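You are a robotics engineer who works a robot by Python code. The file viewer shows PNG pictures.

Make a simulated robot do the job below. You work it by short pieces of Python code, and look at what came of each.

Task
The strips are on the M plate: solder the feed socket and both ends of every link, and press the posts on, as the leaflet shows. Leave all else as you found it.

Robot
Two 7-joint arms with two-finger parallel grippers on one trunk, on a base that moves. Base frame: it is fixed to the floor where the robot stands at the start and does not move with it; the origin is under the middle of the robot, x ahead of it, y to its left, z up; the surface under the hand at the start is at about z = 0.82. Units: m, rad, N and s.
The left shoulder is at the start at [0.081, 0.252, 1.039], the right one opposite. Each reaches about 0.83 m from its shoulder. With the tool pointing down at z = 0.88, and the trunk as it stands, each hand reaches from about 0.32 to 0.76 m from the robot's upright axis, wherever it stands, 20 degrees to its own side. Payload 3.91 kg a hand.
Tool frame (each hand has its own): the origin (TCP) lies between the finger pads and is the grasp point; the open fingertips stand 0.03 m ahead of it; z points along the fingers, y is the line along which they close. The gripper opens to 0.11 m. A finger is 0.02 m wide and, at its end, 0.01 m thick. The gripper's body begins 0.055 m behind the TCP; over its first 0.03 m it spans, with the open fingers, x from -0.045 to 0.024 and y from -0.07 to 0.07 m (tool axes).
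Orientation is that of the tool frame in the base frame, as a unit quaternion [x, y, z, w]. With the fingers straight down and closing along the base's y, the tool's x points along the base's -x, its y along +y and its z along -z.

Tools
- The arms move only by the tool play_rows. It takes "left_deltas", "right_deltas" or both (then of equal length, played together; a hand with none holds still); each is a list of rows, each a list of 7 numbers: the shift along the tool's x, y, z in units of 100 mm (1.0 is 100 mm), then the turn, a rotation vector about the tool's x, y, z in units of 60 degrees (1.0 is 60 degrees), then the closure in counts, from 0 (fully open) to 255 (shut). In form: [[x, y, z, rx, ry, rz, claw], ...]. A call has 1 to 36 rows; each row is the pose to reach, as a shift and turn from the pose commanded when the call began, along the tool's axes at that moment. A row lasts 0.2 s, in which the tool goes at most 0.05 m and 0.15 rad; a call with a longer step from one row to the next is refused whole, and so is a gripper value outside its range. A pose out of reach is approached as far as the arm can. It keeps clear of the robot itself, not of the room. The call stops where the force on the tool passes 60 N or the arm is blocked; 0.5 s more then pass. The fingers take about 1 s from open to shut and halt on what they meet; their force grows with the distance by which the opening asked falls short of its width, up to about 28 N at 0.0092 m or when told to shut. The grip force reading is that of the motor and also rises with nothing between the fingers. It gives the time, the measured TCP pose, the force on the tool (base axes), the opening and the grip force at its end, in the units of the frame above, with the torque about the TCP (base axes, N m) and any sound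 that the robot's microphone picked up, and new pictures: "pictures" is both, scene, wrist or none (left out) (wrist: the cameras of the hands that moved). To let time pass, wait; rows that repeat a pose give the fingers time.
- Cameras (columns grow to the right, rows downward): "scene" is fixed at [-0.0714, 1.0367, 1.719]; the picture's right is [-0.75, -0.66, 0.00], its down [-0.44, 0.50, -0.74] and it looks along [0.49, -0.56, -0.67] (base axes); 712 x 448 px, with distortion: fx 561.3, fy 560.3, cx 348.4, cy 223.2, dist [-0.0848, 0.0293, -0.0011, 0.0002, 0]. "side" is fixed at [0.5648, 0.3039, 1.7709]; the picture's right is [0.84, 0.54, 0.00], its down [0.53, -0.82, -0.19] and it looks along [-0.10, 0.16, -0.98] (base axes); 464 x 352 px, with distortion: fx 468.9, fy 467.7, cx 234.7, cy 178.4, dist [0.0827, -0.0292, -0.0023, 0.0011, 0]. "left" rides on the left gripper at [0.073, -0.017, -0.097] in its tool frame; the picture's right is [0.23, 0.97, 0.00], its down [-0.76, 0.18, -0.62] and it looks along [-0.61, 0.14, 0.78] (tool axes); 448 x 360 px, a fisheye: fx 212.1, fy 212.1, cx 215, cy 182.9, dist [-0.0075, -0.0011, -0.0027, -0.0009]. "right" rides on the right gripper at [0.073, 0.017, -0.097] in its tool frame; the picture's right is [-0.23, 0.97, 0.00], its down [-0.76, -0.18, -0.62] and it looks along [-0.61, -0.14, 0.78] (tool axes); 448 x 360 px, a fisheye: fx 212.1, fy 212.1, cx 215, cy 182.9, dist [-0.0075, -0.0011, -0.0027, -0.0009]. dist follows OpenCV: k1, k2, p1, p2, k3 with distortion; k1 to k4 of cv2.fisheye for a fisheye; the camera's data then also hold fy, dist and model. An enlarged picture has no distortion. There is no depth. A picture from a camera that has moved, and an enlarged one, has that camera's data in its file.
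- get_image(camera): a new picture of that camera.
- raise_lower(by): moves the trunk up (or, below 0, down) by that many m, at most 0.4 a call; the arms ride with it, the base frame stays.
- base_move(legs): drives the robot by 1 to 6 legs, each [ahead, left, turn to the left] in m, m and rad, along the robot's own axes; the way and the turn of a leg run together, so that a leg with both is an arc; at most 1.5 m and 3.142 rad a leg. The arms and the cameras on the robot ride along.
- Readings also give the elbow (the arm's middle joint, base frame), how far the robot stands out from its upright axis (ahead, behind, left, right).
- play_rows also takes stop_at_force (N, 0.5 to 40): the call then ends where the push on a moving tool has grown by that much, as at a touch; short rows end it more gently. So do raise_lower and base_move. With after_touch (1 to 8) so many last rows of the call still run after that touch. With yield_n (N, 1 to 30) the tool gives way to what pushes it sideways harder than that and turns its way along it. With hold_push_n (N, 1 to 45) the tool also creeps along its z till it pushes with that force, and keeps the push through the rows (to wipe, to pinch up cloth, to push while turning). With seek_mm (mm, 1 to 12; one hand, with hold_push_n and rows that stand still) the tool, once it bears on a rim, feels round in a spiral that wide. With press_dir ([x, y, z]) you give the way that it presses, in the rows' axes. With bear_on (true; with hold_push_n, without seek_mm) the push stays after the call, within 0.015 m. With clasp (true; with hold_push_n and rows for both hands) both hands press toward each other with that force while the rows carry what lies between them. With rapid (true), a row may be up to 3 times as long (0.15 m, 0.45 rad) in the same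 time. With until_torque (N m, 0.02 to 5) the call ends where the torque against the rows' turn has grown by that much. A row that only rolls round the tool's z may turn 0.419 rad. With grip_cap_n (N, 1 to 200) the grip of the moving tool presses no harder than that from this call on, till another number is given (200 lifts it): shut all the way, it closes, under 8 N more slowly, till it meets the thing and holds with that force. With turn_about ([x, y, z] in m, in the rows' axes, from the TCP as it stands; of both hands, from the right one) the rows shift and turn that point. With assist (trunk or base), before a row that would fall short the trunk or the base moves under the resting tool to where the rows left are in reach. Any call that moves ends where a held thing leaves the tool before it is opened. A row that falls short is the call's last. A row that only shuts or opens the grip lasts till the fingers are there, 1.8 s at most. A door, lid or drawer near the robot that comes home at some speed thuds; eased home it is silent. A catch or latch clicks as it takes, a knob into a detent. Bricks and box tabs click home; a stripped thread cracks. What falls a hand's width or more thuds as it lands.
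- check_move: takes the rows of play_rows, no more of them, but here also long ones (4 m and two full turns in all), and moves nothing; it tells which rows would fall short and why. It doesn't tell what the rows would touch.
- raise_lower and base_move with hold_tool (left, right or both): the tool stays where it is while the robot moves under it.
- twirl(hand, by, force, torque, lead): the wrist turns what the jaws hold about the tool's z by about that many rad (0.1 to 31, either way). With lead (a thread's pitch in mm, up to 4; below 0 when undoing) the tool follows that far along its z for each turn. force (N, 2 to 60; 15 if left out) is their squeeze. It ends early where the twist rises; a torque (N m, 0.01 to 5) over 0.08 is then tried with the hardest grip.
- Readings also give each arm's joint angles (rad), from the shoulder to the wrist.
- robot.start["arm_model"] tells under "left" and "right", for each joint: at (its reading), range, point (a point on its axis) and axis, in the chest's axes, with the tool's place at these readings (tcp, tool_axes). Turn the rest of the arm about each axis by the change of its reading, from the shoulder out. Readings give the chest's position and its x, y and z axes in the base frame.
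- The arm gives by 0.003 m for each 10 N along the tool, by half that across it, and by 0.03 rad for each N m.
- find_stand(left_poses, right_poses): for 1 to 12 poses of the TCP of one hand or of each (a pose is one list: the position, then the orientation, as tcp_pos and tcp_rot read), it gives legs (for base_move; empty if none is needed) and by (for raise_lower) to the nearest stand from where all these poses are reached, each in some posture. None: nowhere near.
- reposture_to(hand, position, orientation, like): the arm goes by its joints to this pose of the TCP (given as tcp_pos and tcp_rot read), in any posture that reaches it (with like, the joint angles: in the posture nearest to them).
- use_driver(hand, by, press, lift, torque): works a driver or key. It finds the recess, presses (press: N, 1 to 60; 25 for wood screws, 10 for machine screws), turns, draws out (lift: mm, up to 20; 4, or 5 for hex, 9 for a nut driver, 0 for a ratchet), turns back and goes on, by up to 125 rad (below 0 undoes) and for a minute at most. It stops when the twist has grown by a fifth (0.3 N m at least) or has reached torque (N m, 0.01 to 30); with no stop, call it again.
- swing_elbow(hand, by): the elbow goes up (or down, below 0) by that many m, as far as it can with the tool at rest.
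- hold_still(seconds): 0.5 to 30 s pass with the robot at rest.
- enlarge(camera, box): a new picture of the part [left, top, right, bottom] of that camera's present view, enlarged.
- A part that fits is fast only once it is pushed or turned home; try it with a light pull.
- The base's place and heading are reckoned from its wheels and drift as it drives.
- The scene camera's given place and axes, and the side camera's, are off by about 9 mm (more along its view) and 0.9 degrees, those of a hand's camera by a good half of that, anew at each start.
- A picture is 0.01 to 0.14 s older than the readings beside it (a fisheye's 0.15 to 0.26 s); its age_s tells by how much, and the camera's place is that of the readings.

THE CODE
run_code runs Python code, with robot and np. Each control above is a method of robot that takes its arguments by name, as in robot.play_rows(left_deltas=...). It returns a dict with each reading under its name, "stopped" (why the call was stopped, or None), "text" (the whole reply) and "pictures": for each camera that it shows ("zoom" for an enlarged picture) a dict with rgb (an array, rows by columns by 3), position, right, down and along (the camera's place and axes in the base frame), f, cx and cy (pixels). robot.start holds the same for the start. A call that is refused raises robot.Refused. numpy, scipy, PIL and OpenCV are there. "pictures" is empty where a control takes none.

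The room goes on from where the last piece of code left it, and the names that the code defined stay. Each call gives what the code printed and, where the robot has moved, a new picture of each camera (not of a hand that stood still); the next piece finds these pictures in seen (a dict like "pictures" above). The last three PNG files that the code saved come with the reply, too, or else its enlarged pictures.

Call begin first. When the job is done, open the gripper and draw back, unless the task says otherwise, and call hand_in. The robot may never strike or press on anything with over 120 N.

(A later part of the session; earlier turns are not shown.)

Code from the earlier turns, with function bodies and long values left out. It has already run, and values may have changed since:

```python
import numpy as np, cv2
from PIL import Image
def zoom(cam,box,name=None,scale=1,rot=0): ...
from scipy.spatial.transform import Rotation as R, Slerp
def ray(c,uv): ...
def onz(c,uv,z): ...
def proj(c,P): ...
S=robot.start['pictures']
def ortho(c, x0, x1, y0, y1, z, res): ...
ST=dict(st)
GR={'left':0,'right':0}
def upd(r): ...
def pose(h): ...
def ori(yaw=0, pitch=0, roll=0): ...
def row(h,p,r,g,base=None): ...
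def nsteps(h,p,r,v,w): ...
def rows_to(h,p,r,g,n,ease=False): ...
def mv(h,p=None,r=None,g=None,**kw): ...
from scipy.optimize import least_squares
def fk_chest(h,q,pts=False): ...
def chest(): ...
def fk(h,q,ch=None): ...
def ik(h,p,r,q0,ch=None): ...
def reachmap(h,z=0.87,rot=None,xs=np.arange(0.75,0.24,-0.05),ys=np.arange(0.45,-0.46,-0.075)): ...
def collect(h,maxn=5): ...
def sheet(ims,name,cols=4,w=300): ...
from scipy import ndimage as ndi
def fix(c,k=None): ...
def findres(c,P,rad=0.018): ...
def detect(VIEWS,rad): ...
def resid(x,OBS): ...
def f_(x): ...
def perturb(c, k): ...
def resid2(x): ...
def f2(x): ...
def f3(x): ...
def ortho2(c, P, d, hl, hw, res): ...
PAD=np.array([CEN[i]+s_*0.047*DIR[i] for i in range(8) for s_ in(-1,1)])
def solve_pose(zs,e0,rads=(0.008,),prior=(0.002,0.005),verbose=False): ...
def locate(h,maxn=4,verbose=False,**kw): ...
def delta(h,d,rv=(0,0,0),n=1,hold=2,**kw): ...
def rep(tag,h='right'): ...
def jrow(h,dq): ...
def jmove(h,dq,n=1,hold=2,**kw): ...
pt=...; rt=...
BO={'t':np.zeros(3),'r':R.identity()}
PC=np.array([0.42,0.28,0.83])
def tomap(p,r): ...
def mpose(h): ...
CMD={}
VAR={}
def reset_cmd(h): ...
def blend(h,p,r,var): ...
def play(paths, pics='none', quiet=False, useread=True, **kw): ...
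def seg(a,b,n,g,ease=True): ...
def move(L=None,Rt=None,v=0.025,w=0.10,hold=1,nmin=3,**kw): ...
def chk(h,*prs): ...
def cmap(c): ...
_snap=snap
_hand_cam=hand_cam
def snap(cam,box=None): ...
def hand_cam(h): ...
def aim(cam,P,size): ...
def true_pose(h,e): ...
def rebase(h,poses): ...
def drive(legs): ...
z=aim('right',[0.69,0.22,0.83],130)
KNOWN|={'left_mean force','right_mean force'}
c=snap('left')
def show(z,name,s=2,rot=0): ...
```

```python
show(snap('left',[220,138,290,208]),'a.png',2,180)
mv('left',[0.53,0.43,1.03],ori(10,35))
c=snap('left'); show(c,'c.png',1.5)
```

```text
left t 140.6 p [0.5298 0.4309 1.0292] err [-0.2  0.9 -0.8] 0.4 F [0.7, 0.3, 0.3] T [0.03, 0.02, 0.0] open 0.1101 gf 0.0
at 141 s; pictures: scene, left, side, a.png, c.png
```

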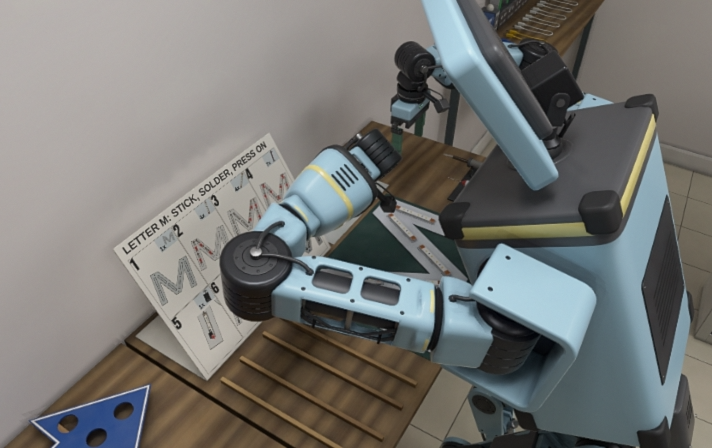

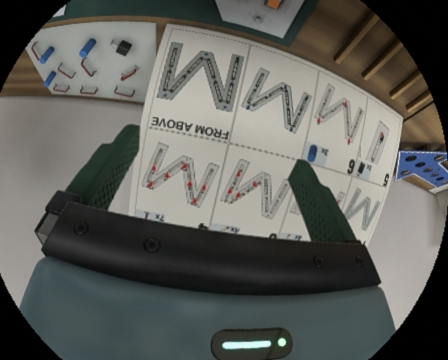

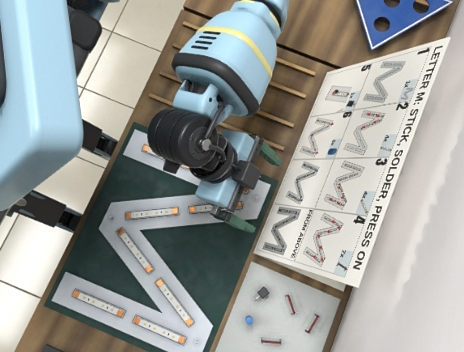

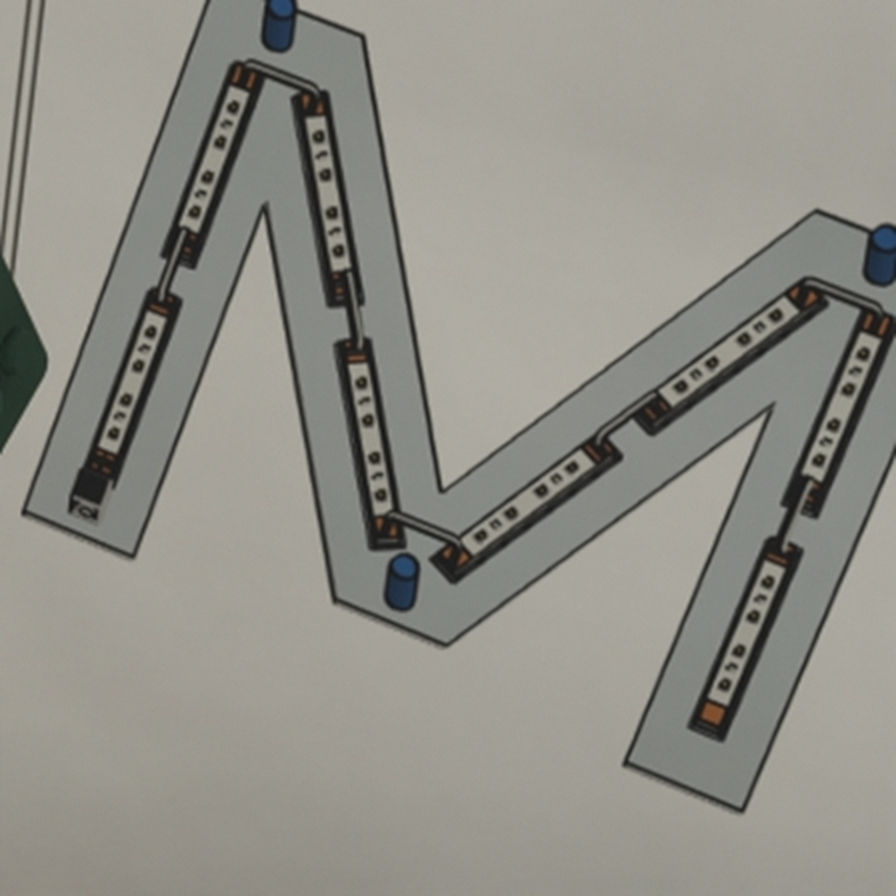

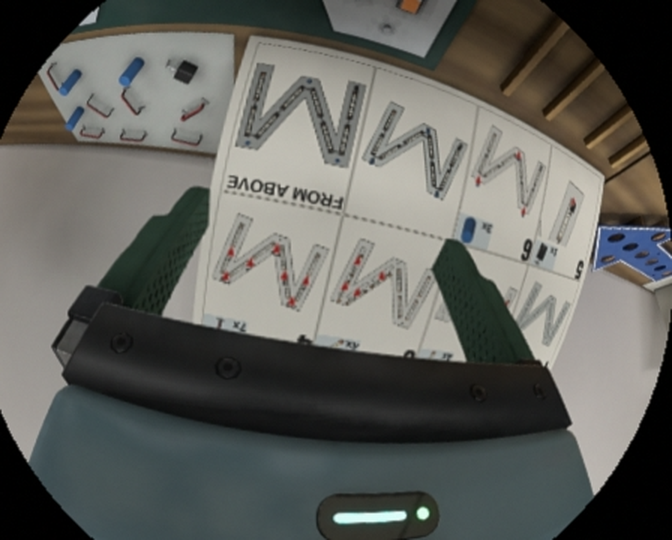

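```python
mv('left',[0.36,0.58,1.03],ori(10))
T1=aim('side',[0.69,0.27,0.83],80)
mv('right',[0.64,0.19,0.93],ori(10),hold=4)
T2=aim('right',[0.69,0.225,0.83],60)
T3=aim('right',[0.69,0.20,0.83],140)
show(T1,'a.png',2); show(T2,'b.png',2)
mv('right',[0.66,0.17,0.93],ori(60),hold=4)
T4=aim('right',[0.69,0.225,0.83],60)
show(T4,'c.png',2)
def tri(obs):
    A=np.zeros((3,3)); b=np.zeros(3); L=[]
    for c,uv in obs:
        d=ray(c,uv)[0]; M=np.eye(3)-np.outer(d,d); A+=M; b+=M@c['position']; L.append((M,c['position']))
    P=np.linalg.solve(A,b); return P,[round(float(np.linalg.norm(M@(P-p))*1e3),2) for M,p in L]
```

```text
left t 143.0 p [0.3587 0.5802 1.0295] err [-1.3  0.2 -0.5] 0.1 F [0.5, 0.0, -0.3] T [-0.04, 0.0, 0.01] open 0.1101 gf 0.1
right t 145.1 p [0.6402 0.1908 0.9315] err [0.2 0.8 1.5] 0.2 F [0.0, 0.7, 0.1] T [0.01, -0.01, 0.0] open 0.1101 gf 0.2
right t 147.0 p [0.6572 0.1715 0.9293] err [-2.8  1.5 -0.7] 5.4 F [0.2, 0.2, -0.1] T [-0.01, -0.05, 0.0] open 0.1101 gf 0.1
>> right hand out of reach, approached as far as the arm can: row 9 (row 9: joint 7 at its end (1 is at the shoulder); short by 0.003 m and 0.105 rad)
at 147 s; pictures: scene, right, left, side, a.png, b.png, c.png
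```

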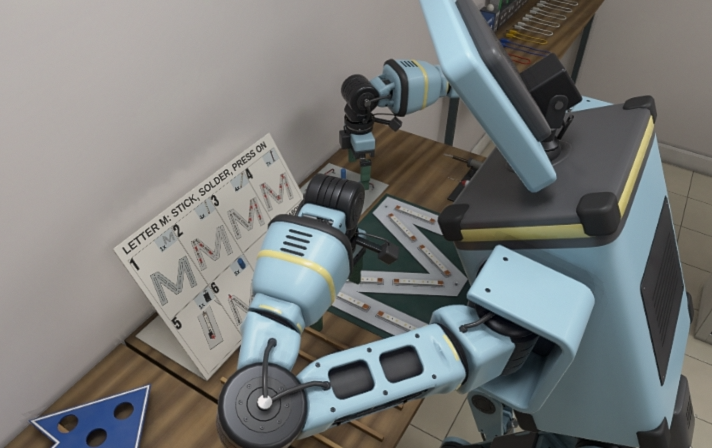

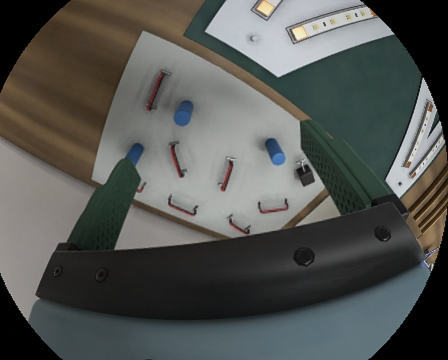

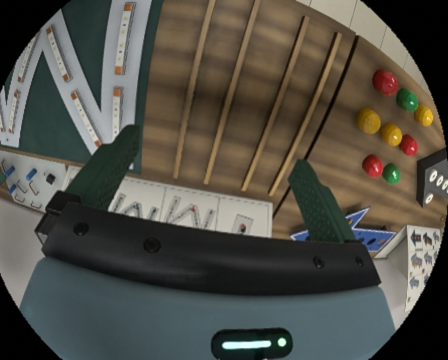

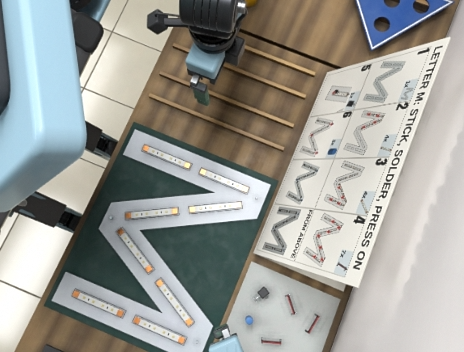

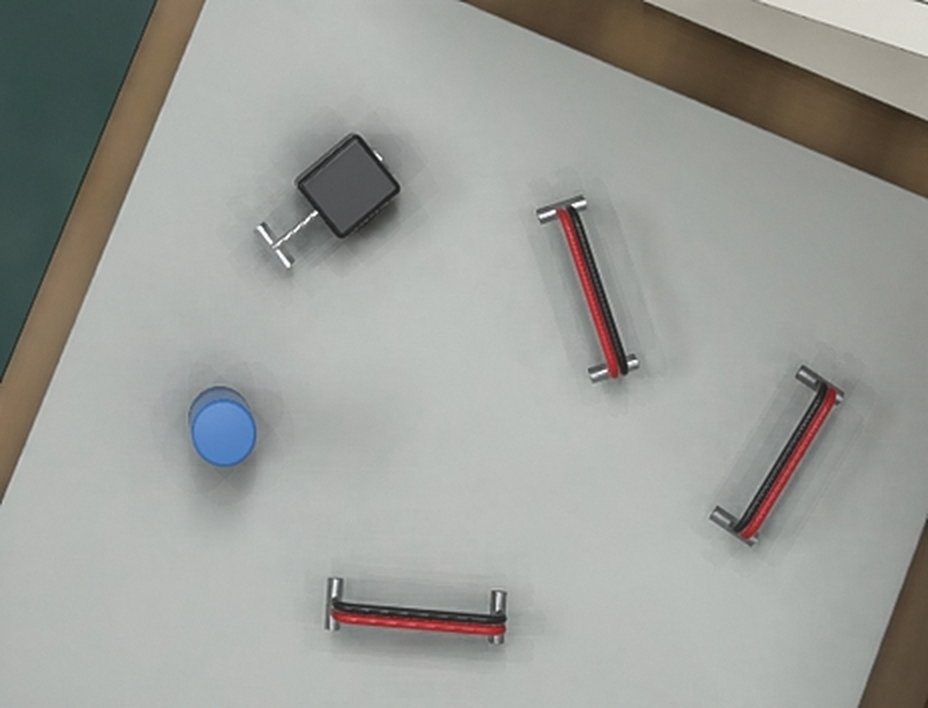

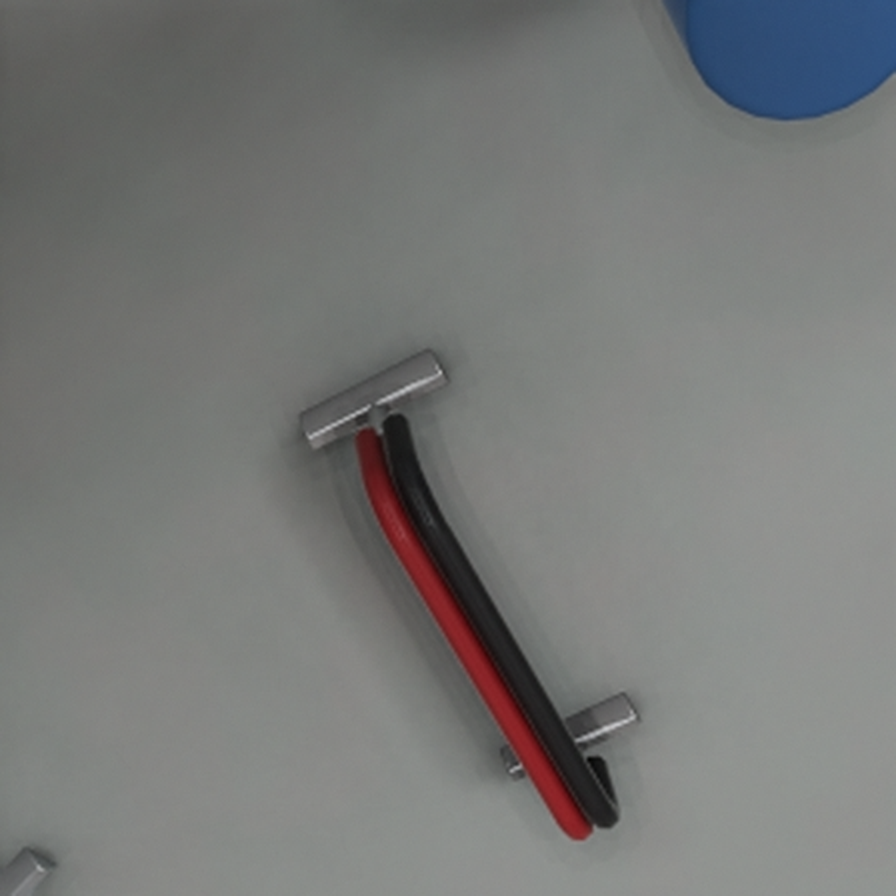

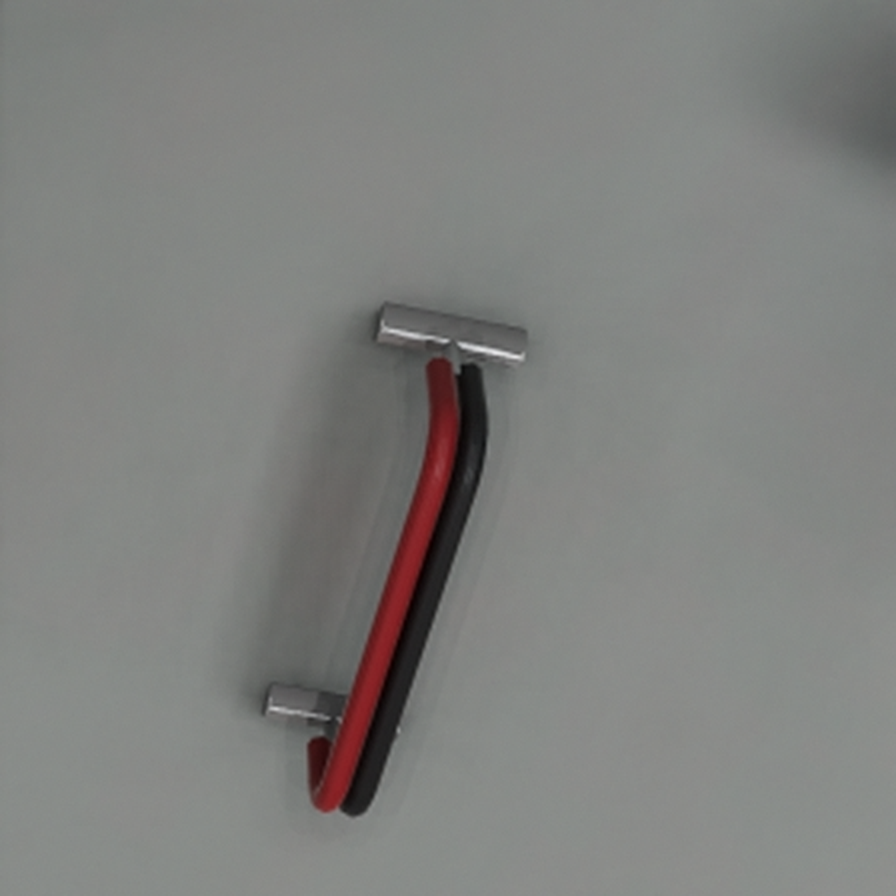

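```python
reset_cmd('right')
c1,c2,c4=fix(T1),fix(T2),fix(T4)
h2=lambda u,v:((u+0.5)/2-0.5,(v+0.5)/2-0.5)
a=tri([(c1,h2(332,629)),(c2,h2(308,430)),(c4,h2(382,324))]); b=tri([(c1,h2(335,579)),(c2,h2(440,367)),(c4,h2(524,347))])
d=tri([(c1,h2(499,591)),(c2,h2(632,708))]); f=tri([(c1,h2(497,642)),(c4,h2(268,699))])
print(a,b,d,f,np.linalg.norm(a[0]-b[0]),np.linalg.norm(b[0]-d[0]))
print(tri([(c2,h2(308,430)),(c4,h2(382,324))]),tri([(c2,h2(440,367)),(c4,h2(524,347))]))
# arch: red wire centre line from the two hand views, at the side view's points
for uv1,uv2 in[((480,665),(395,632)),((545,790),(340,785))]:
    pass
def plane(c,u1,u2):
    n=np.cross(ray(c,u1)[0],ray(c,u2)[0]); return n/np.linalg.norm(n),c['position']
for c,u1,u2 in[(c2,h2(420,572),h2(545,778)),(c4,h2(425,520),h2(345,760))]:
    n,p=plane(c,u1,u2); dd=ray(c1,h2(420,623))[0]; t=np.dot(p-c1['position'],n)/np.dot(dd,n); print('red wire',c1['position']+t*dd)
print('post top',tri([(c1,h2(223,433)),(fix(T3),(0,0))])[0]*0)
show(T3,'a.png',2)
```

```text
(array([0.6898, 0.2164, 0.821 ]), [0.45, 0.71, 0.71]) (array([0.6846, 0.2258, 0.821 ]), [0.46, 0.72, 1.05]) (array([0.717 , 0.2429, 0.8212]), [0.41, 0.41]) (array([0.7218, 0.2342, 0.8201]), [0.57, 0.57]) 0.010756509648729748 0.03667971873854072
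(array([0.6881, 0.2153, 0.8241]), [0.31, 0.31]) (array([0.683 , 0.2247, 0.824 ]), [0.65, 0.65])
red wire [0.6989 0.232  0.8693]
red wire [0.7037 0.2293 0.8356]
post top [0. 0. 0.]
at 147 s; pictures: a.png
```

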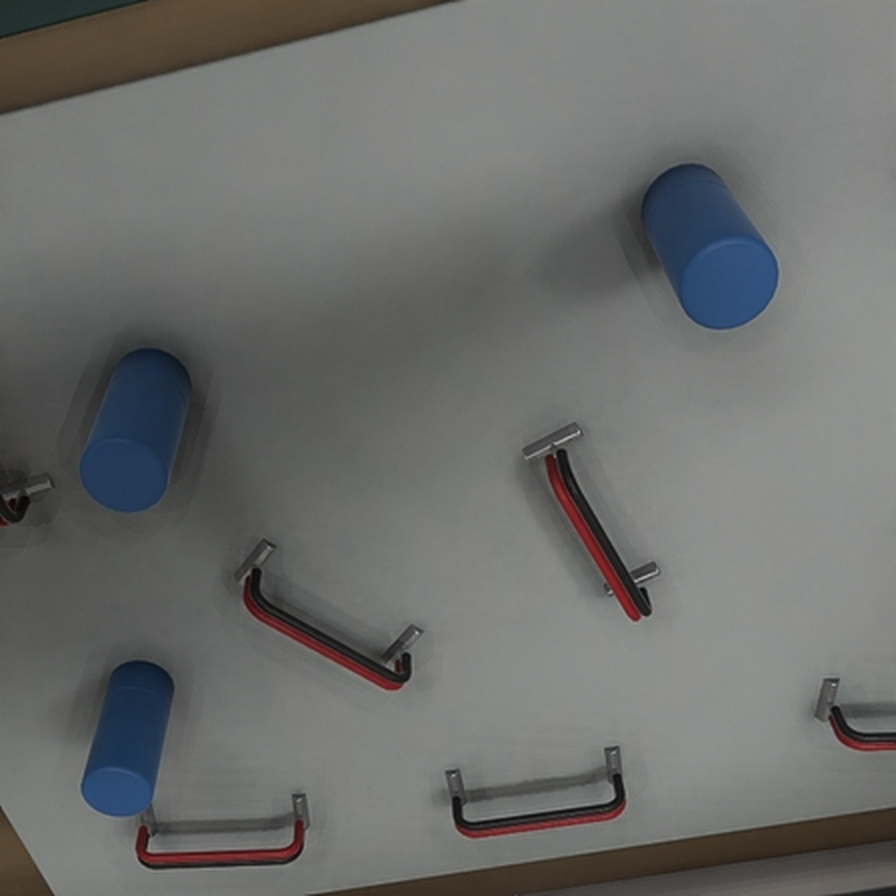

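```python
mv('right',[0.68,0.20,1.0],ori(10),hold=4)
TA=aim('right',[0.69,0.17,0.83],110); TB=aim('right',[0.69,0.27,0.83],110)
def grid(o,x1,y1,res,step=0.02):
    o=o.copy()
    for x in np.arange(np.floor(x1/step)*step,x1-o.shape[0]*res,-step):
        r_=int(round((x1-x)/res)); 
        if 0<=r_<o.shape[0]: o[r_,::6]=[255,255,0]; cv2.putText(o,'%.2f'%x,(2,r_-2),0,0.4,(255,255,0),1)
    for y in np.arange(np.floor(y1/step)*step,y1-o.shape[1]*res,-step):
        c_=int(round((y1-y)/res)); 
        if 0<=c_<o.shape[1]: o[::6,c_]=[255,255,0]; cv2.putText(o,'%.2f'%y,(c_+2,12),0,0.4,(255,255,0),1)
    return o
oa=ortho(fix(TA),0.60,0.80,0.09,0.34,0.8242,0.00025); ob=ortho(fix(TB),0.60,0.80,0.09,0.34,0.8242,0.00025)
o=np.hstack([ob[:,:480],oa[:,480:]]); Image.fromarray(grid(o,0.80,0.34,0.00025)).save('a.png')
mv('right',[0.50,0.27,0.95],ori(10),255,hold=5)
FC=aim('right',mpose('right')[0]-[0,0,0.02],90); 
def draw(z,pts,s=2,col=(0,255,255),c=None,img=None,r=3):
    c=c or fix(z); im=img if img is not None else cv2.resize(z['rgb'],None,fx=s,fy=s,interpolation=cv2.INTER_CUBIC)
    for uv in proj(c,np.array(pts)).reshape(-1,2): cv2.circle(im,(int(round(((uv[0]+0.5)*s-0.5)*16)),int(round(((uv[1]+0.5)*s-0.5)*16))),r*16,col,1,cv2.LINE_AA,4)
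    return im
p,r_=mpose('right')
pts=[p+r_.apply([x,y,z_]) for x in(-0.01,0.01) for y in(-0.01,0,0.01) for z_ in(0.03,)]+[p+r_.apply([0.01,0,z_]) for z_ in(0.02,0.01,0,-0.01)]
Image.fromarray(draw(FC,pts)).save('b.png')
```

```text
right t 149.5 p [0.6797 0.1999 0.9994] err [-0.3 -0.1 -0.6] 0.3 F [-0.2, -0.3, 0.5] T [0.0, -0.02, 0.01] open 0.1101 gf 0.1
right t 152.2 p [0.5022 0.2712 0.95  ] err [ 2.2  1.2 -0. ] 0.6 F [0.0, -0.5, -0.1] T [0.01, -0.01, -0.01] open 0.0 gf 21.8
at 152 s; pictures: scene, right, side, a.png, b.png
```

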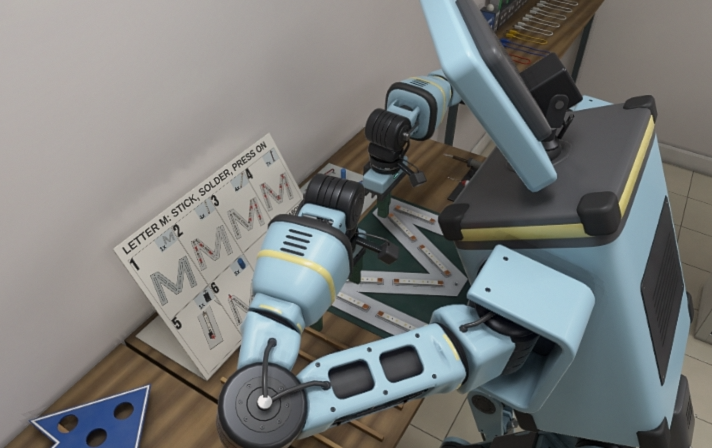

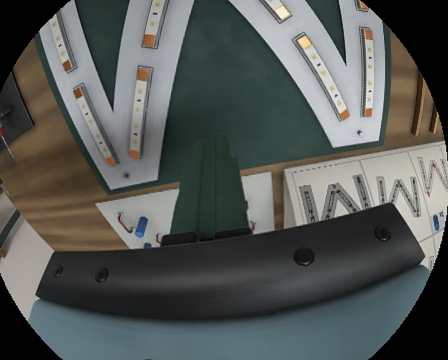

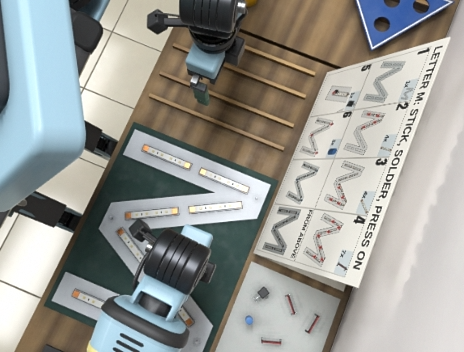

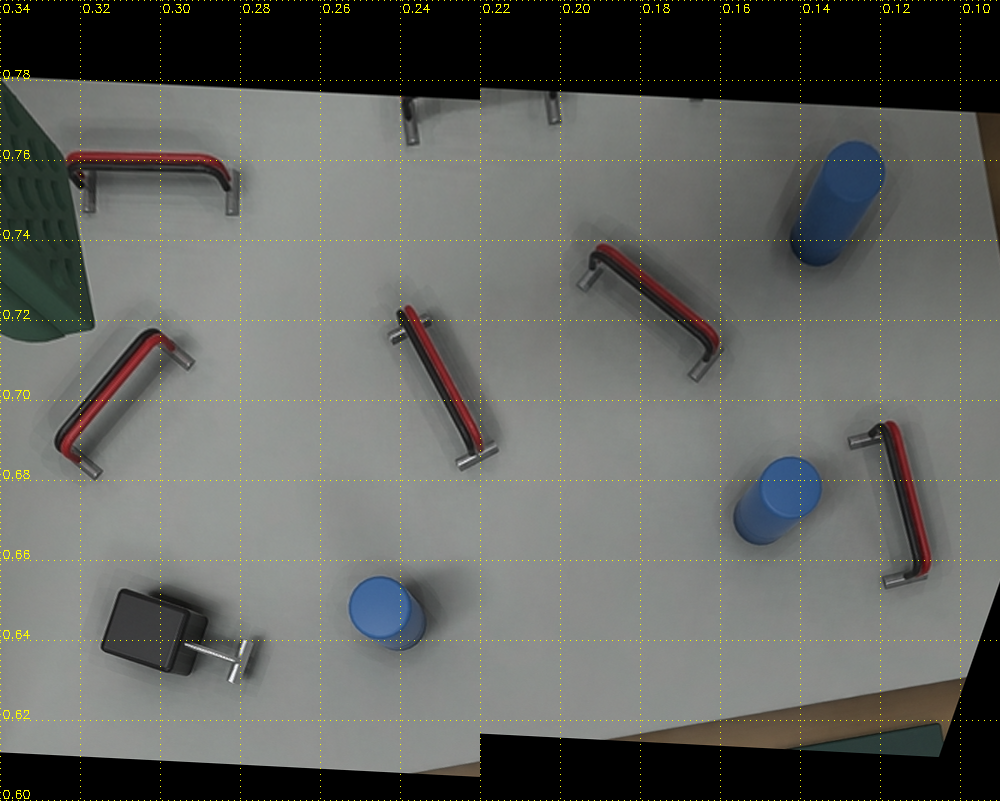

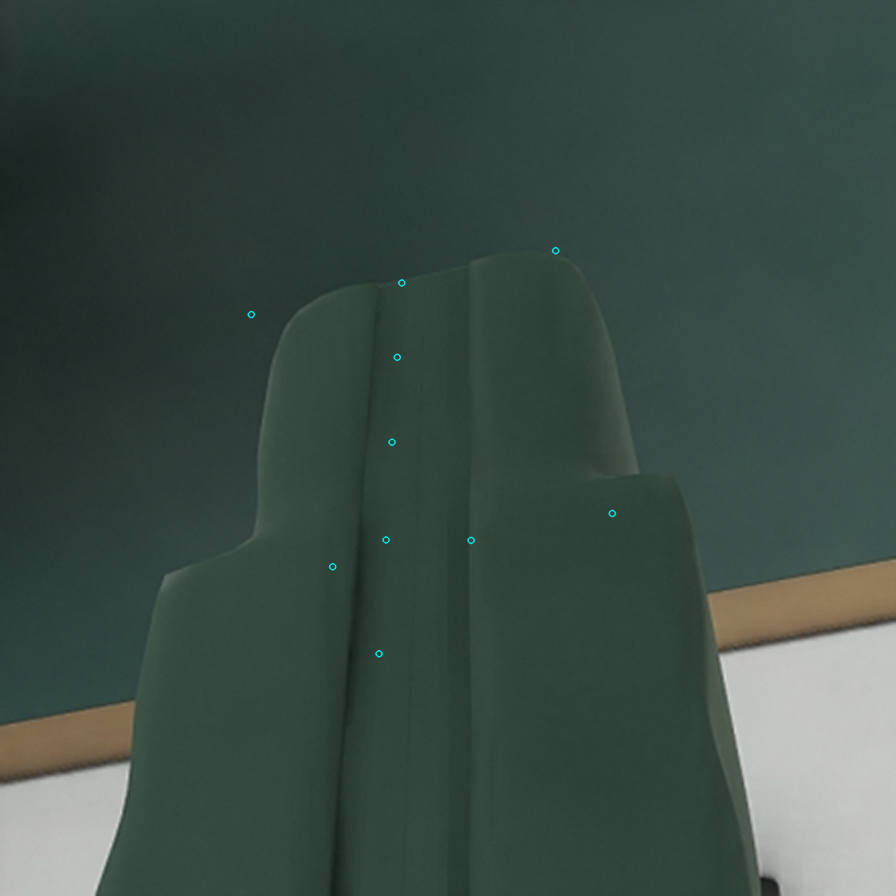

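```python
sc=fix(dict(S['scene'],cam='scene')); sd=fix(dict(S['side'],cam='side'))
print('top right',tri([(sc,(269,133.5)),(sd,(358,287))]))
print('bottom right',tri([(sc,(331,247)),(sd,(253.5,255))]))
print('top left',tri([(sc,(114,248)),(sd,(450,38))]))
print('bottom left',tri([(sc,(208,379)),(sd,(325,67))]))
print('base sheet',onz(sd,[343,286],0.822),'table far edge',onz(sd,[[344,299],[330,335]],0.822))
mv('right',[0.47,0.20,0.90],ori(10),200,hold=3)
mv('left',[0.45,0.43,0.93],ori(-80,35),hold=3)
c=snap('left'); show(c,'a.png',2)
G1=aim('left',[0.47,0.2,0.96],200); 
p,r_=mpose('right')
im=draw(G1,[p+r_.apply([x,y,z_]) for x in(-0.045,0.024) for y in(0.07,) for z_ in(-0.055,-0.085)]+[p+r_.apply([0.073,0.017,-0.097])]+[p+r_.apply([x,0.012,0.03]) for x in(-0.01,0.01)])
Image.fromarray(im).rotate(180).save('b.png')
```

```text
top right (array([0.7331, 0.3804, 1.0843]), [0.62, 0.62])
bottom right (array([0.5873, 0.3507, 0.8245]), [0.36, 0.36])
top left (array([0.6619, 0.7911, 1.0865]), [0.37, 0.37])
bottom left (array([0.5044, 0.7686, 0.8409]), [0.06, 0.06])
base sheet [0.7691 0.3955 0.822 ] table far edge [[0.7831 0.3749 0.822 ]
 [0.7936 0.3014 0.822 ]]
right t 153.9 p [0.4707 0.2018 0.8991] err [ 0.7  1.8 -0.9] 0.3 F [0.4, -0.4, -0.8] T [0.01, -0.01, -0.01] open 0.0241 gf 0.1
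left t 158.0 p [0.4503 0.4305 0.93  ] err [ 0.3  0.5 -0. ] 0.3 F [0.1, 0.4, -0.4] T [0.01, -0.01, 0.0] open 0.1101 gf 0.0
at 158 s; pictures: scene, right, left, side, a.png, b.png
```

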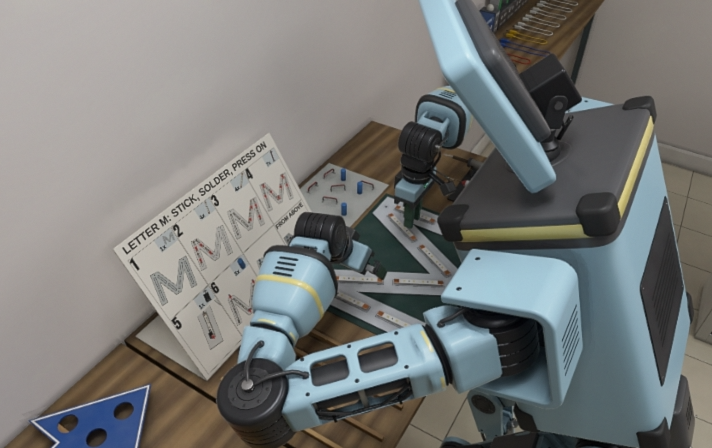

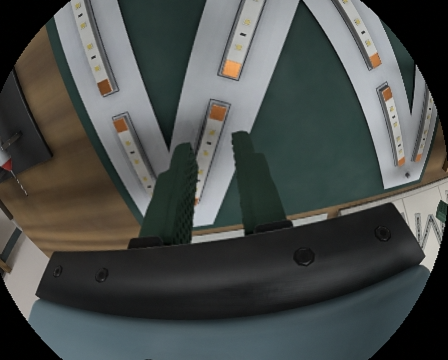

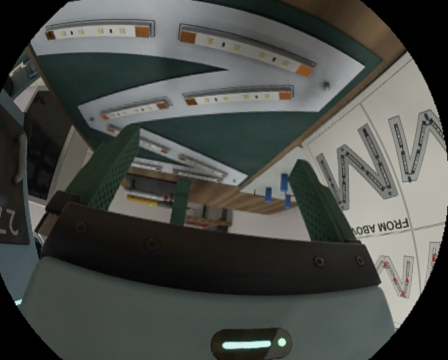

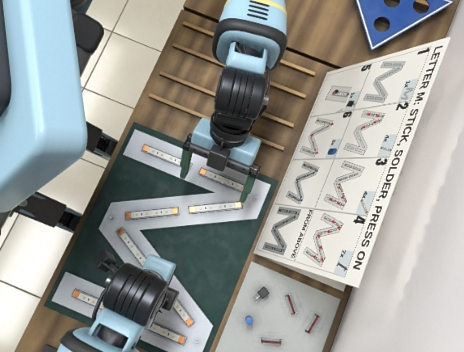

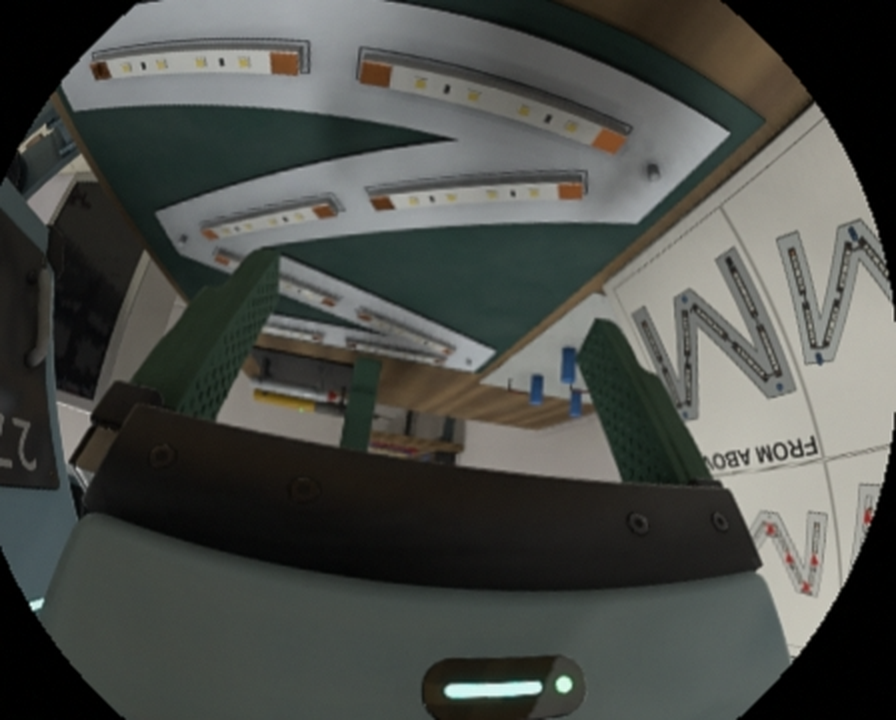

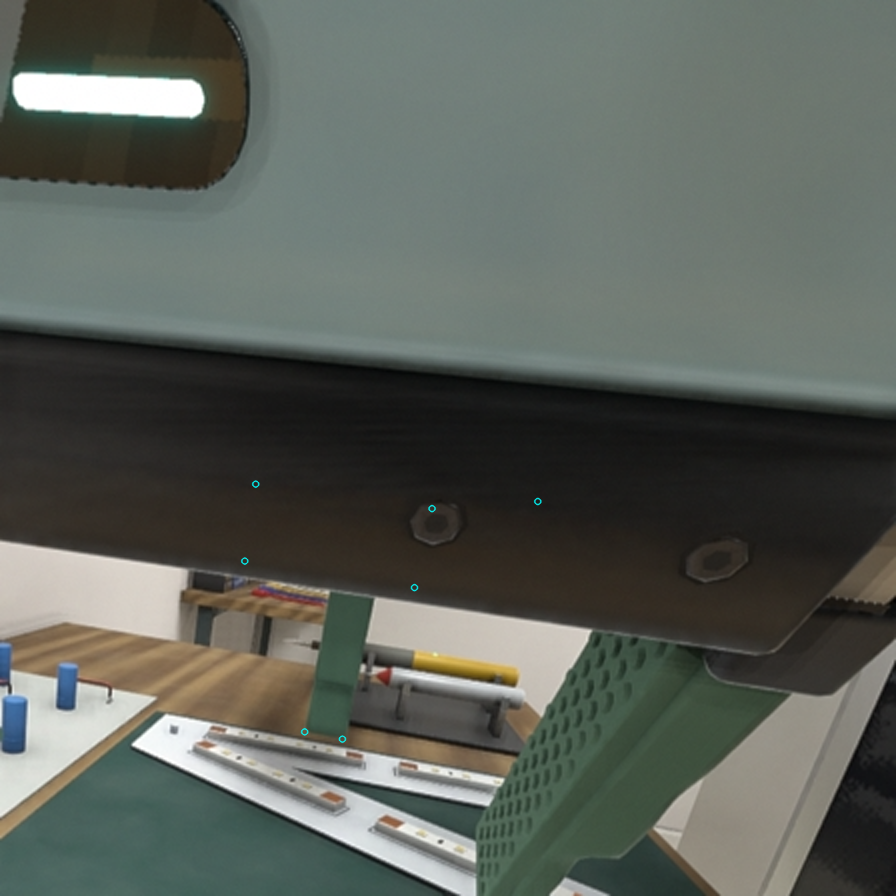

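```python
mv('left',[0.36,0.56,1.03],ori(10),quiet=True)
LP=dict(H=0.012,rc=0.003,off=0.0011,r=0.0011,z0=0.0028,half=0.018)
def wire(LP,side):
    H,rc,hf=LP['H'],LP['rc'],LP['half']; a=np.linspace(0,np.pi/2,4)
    pts=[(-hf,LP['z0'])]+[(-hf+rc-rc*np.cos(t),H-rc+rc*np.sin(t)) for t in a]
    pts=pts+[(-x,z) for x,z in pts[::-1]]
    return np.array([(x,side*LP['off'],z) for x,z in pts])
def segdist(px,uv,rad):
    a=uv[:-1][None]; b=uv[1:][None]; p=px[:,None]
    t=np.clip(((p-a)*(b-a)).sum(2)/np.maximum(((b-a)**2).sum(2),1e-9),0,1)
    d=np.linalg.norm(p-a-t[...,None]*(b-a),axis=2)-(rad[:-1][None]*(1-t)+rad[1:][None]*t)
    return d.min(1)
def wiremask(rgb):
    f=rgb.astype(float); r_,g,b=f[...,0],f[...,1],f[...,2]
    bg=ndi.gaussian_filter(ndi.grey_closing(g,size=(45,45)),6)
    green=ndi.binary_dilation(ndi.binary_opening((ndi.gaussian_filter(g-r_,1.5)>9)&(g<120),iterations=1),iterations=3)
    blue=ndi.binary_dilation((b-r_>30),iterations=3)
    m=np.clip((0.72-g/np.maximum(bg,1))/0.3,0,1)
    return m,~(green|blue)
def link_T(x): return np.array(x[:3]),R.from_euler('z',x[3])
def link_res(c,px,obs,p,r,LP,soft):
    d=1e9
    for s_ in(-1,1):
        W=p+r.apply(wire(LP,s_)); uv=proj(c,W); rad=LP['r']*c['f']/((W-c['position'])@c['along'])*1.02
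        d=np.minimum(d,segdist(px,uv,rad))
    return 1/(1+np.exp(np.clip(d/soft,-30,30)))-obs
def link_px(c,p,r,margin,m,ok,step=2):
    H,W=m.shape; yy,xx=np.mgrid[0:H:step,0:W:step]; px=np.c_[xx.ravel(),yy.ravel()].astype(float)
    Wp=p+r.apply(wire(LP,0)); uv=proj(c,Wp); rad=margin*c['f']/((Wp-c['position'])@c['along'])
    k=(segdist(px,uv,rad)<0)&ok[yy,xx].ravel()
    return px[k],yy.ravel()[k],xx.ravel()[k]
def fit_link(z,x0,c=None,stages=((0.008,8,3),(0.005,3,2),(0.0035,0.6,1)),zsd=0.002):
    c=c or fix(z); m,ok=wiremask(z['rgb']); x=np.array(x0,float)
    for margin,soft,step in stages:
        px,yy,xx=link_px(c,*link_T(x),margin,m,ok,step); mm=ndi.gaussian_filter(m,soft*1.2) if soft>1 else m
        s_=least_squares(lambda x:np.r_[link_res(c,px,mm[yy,xx],*link_T(x),LP,soft),(x[2]-x0[2])/zsd*(3 if soft>1 else 1)],x,x_scale=[.001,.001,.001,.03],max_nfev=20,diff_step=None); x=s_.x
    return x,np.sqrt(np.mean(s_.fun**2))
def draw_link(z,p,r,c=None,s=2,img=None,col=(0,255,255)):
    c=c or fix(z); im=img if img is not None else cv2.resize(z['rgb'],None,fx=s,fy=s,interpolation=cv2.INTER_CUBIC)
    for P in[wire(LP,1),wire(LP,-1)]+[np.array([[a*0.018,-0.0055,0],[a*0.018,0.0055,0]]) for a in(-1,1)]:
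        uv=(proj(c,p+r.apply(P))+0.5)*s-0.5; cv2.polylines(im,[np.round(uv*16).astype(np.int32)],False,col,1,cv2.LINE_AA,4)
    return im
# shape fit on three views, each with its own pose
Z3=[(T2,[0.702,0.2295,0.8242,np.radians(28)]),(T4,[0.702,0.2295,0.8242,np.radians(28)]),(T3,[0.7205,0.177,0.8242,np.radians(51)]),(T3,[0.772,0.2195,0.8242,np.radians(-82)])]
X=[fit_link(z,x0,zsd=0.0002)[0] for z,x0 in Z3]
D=[]
for (z,_),x in zip(Z3,X):
    c=fix(z); m,ok=wiremask(z['rgb']); px,yy,xx=link_px(c,*link_T(x),0.004,m,ok,1); D.append((c,px,m[yy,xx]))
ks=['H','rc','off','r','z0']
def g(v):
    L=dict(LP,**dict(zip(ks,v[:5]))); return np.concatenate([link_res(c,px,o,*link_T(v[5+4*i:9+4*i]),L,0.7) for i,(c,px,o) in enumerate(D)]+[(v[7::4]-0.8242)/0.0003])
s_=least_squares(g,np.r_[[LP[k] for k in ks],np.ravel(X)],x_scale=[.001]*5+[.001,.001,.001,.03]*4,max_nfev=15)
LP.update(dict(zip(ks,s_.x[:5]))); print(LP,s_.x[5:].reshape(-1,4))
X=s_.x[5:].reshape(-1,4)
sheet([draw_link(T2,*link_T(X[0])),draw_link(T4,*link_T(X[1])),draw_link(T3,*link_T(X[3]),img=draw_link(T3,*link_T(X[2])))[448:,200:648]],'a.png',3,448)
```

```text
{'H': np.float64(0.008494103242017974), 'rc': np.float64(0.003479911479441296), 'off': np.float64(0.0009638902710451129), 'r': np.float64(0.001169372560662874), 'z0': np.float64(-0.0007060228194779289), 'half': 0.018} [[ 0.7053  0.2296  0.8243  0.4918]
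 [ 0.7037  0.2312  0.8237  0.5032]
 [ 0.7245  0.1763  0.8244  0.8985]
 [ 0.7771  0.2199  0.8244 -1.4205]]
at 162 s; pictures: scene, left, side, a.png
```

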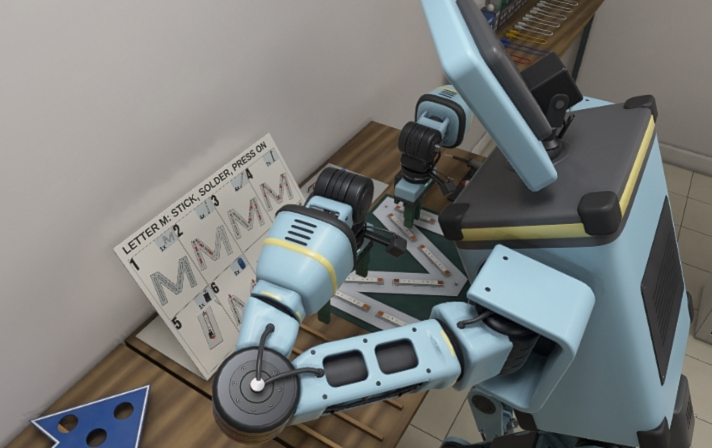

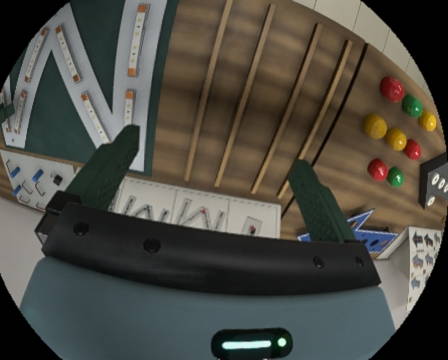

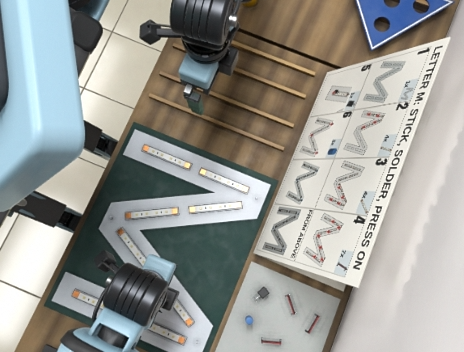

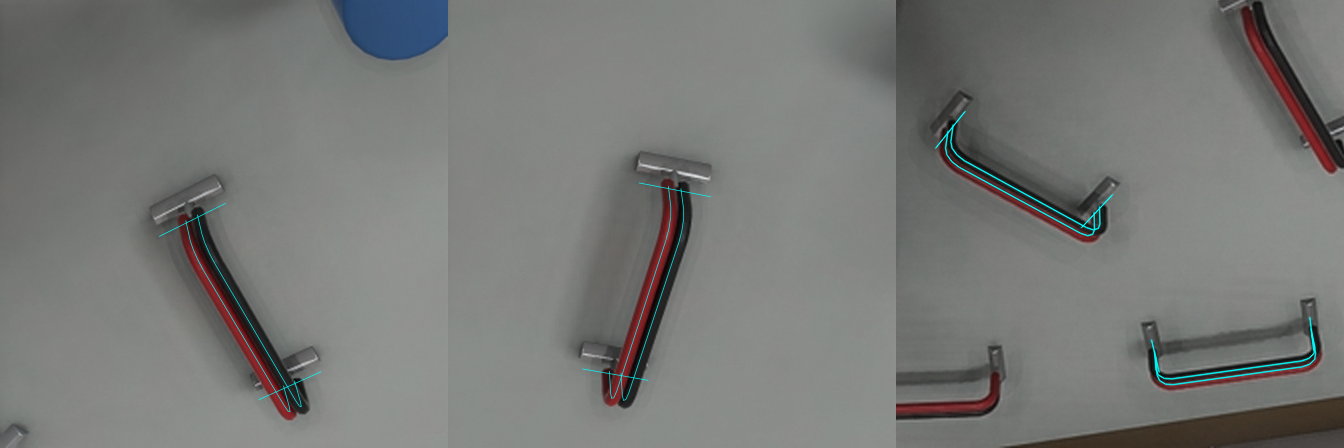

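```python
FP=[(0,(-1,-1),h2(308,430)),(0,(-1,1),h2(440,367)),(0,(1,1),h2(632,708)),(1,(-1,-1),h2(382,324)),(1,(-1,1),h2(524,347)),(1,(1,-1),h2(268,699))]
LP.update(H=0.013,z0=0.004)
def g(v):
    L=dict(LP,**dict(zip(ks,v[:5]))); o=[link_res(c,px,o,*link_T(v[5+4*i:9+4*i]),L,0.7) for i,(c,px,o) in enumerate(D)]
    for i,(a,b),uv in FP:
        p,r_=link_T(v[5+4*i:9+4*i]); o.append((proj(D[i][0],p+r_.apply([a*0.018,b*0.0055,0]))-uv)*3)
    return np.concatenate(o+[(v[7::4]-0.8242)/0.003])
X0=np.array(X); X0[:,2]=0.8242; X0[:,0]-=0.003
s_=least_squares(g,np.r_[[LP[k] for k in ks],np.ravel(X0)],x_scale=[.001]*5+[.001,.001,.001,.03]*4,max_nfev=40)
LP.update(dict(zip(ks,s_.x[:5]))); print(LP,s_.x[5:].reshape(-1,4))
X=s_.x[5:].reshape(-1,4)
sheet([draw_link(T2,*link_T(X[0])),draw_link(T4,*link_T(X[1])),draw_link(T3,*link_T(X[3]),img=draw_link(T3,*link_T(X[2])))[448:,200:648]],'a.png',3,448)
```

```text
{'H': np.float64(0.013489833626031284), 'rc': np.float64(0.0037406352640515423), 'off': np.float64(0.0009644879362613616), 'r': np.float64(0.0011311524778826272), 'z0': np.float64(0.005224662421542416), 'half': 0.018} [[ 0.7025  0.2288  0.8231  0.4889]
 [ 0.702   0.2295  0.8216  0.5053]
 [ 0.7211  0.1768  0.8236  0.8903]
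 [ 0.773   0.2194  0.8232 -1.4205]]
at 162 s; pictures: a.png
```

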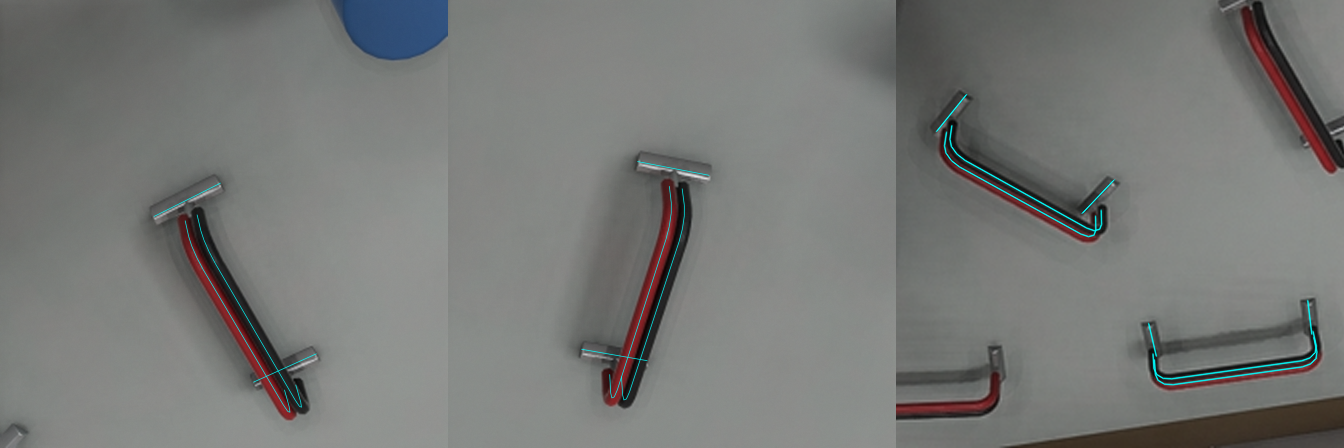

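```python
GP={'right':np.array([0,0.0014,0.03]),'left':np.array([0,0,0.03])}
ZT=0.8232
LINKS={'A':([0.698,0.308],-41,-20,4),'B':([0.753,0.300],-90,-20,2),'C':([0.7023,0.229],28.3,0,0),'D':([0.773,0.2194],-81.4,-10,6),'E':([0.721,0.1768],51,0,1),'F':([0.782,0.148],-82,-10,5),'G':([0.673,0.118],13,0,3)}
TG=[((PAD[2*k+1]+PAD[2*k+2])/2,y) for k,y in enumerate([9.8,-80.2,38.05,-80.2,-18.43,-80.2,9.8])]
def tcp_for(h,P,r): return np.array(P)-r.apply(GP[h])
def claw(w): return float(np.clip(255*(1-w/0.11),0,255))
for n,(xy,yaw,pit,k) in LINKS.items():
    r1=ori(yaw,pit); r2=ori(TG[k][1],pit); p1=tcp_for('right',[*xy,ZT+0.0075],r1); p2=tcp_for('right',TG[k][0]+[0,0,0.009],r2); up=np.array([0,0,0.06])
    print(n,chk('right',(p1+up,r1),(p1,r1),(p1+up,r1),(p2+up,r2),(p2,r2)))
def hover_link(n,dz=0.03,w=0.022):
    xy,yaw,pit,k=LINKS[n]; r1=ori(yaw,pit); p1=tcp_for('right',[*xy,ZT+0.0075+dz],r1)
    mv('right',p1+[0,0,0.03],r1,claw(w),quiet=True); mv('right',p1,r1,v=0.008,hold=3)
    z=aim('right',[*xy,ZT+0.007],75); x,rms=fit_link(z,[*xy,ZT,np.radians(yaw)]); print('fit',x[:3],np.degrees(x[3]),rms)
    return z,x
z,x=hover_link('C'); Image.fromarray(draw_link(z,*link_T(x))).save('a.png')
```

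```text
A every row is in reach
B every row is in reach
C every row is in reach
D every row is in reach
E right hand would fall short: row 1, 2, 3 (row 1: joint 7 at its end (1 is at the shoulder); short by 0.024 m and 0.07 rad; another posture of the arm reaches the last pose; with assist the robot looks for a place from which the rows are in reach)
F every row is in reach
G every row is in reach
right t 165.8 p [0.7025 0.2284 0.8905] err [-0.5  0.6 -0.2] 0.4 F [0.1, 0.1, -0.8] T [-0.02, 0.0, -0.01] open 0.0221 gf 0.0
fit [0.7034 0.2283 0.8224] 28.0201943305287 0.15108576775312485
at 166 s; pictures: scene, right, side, a.png
```

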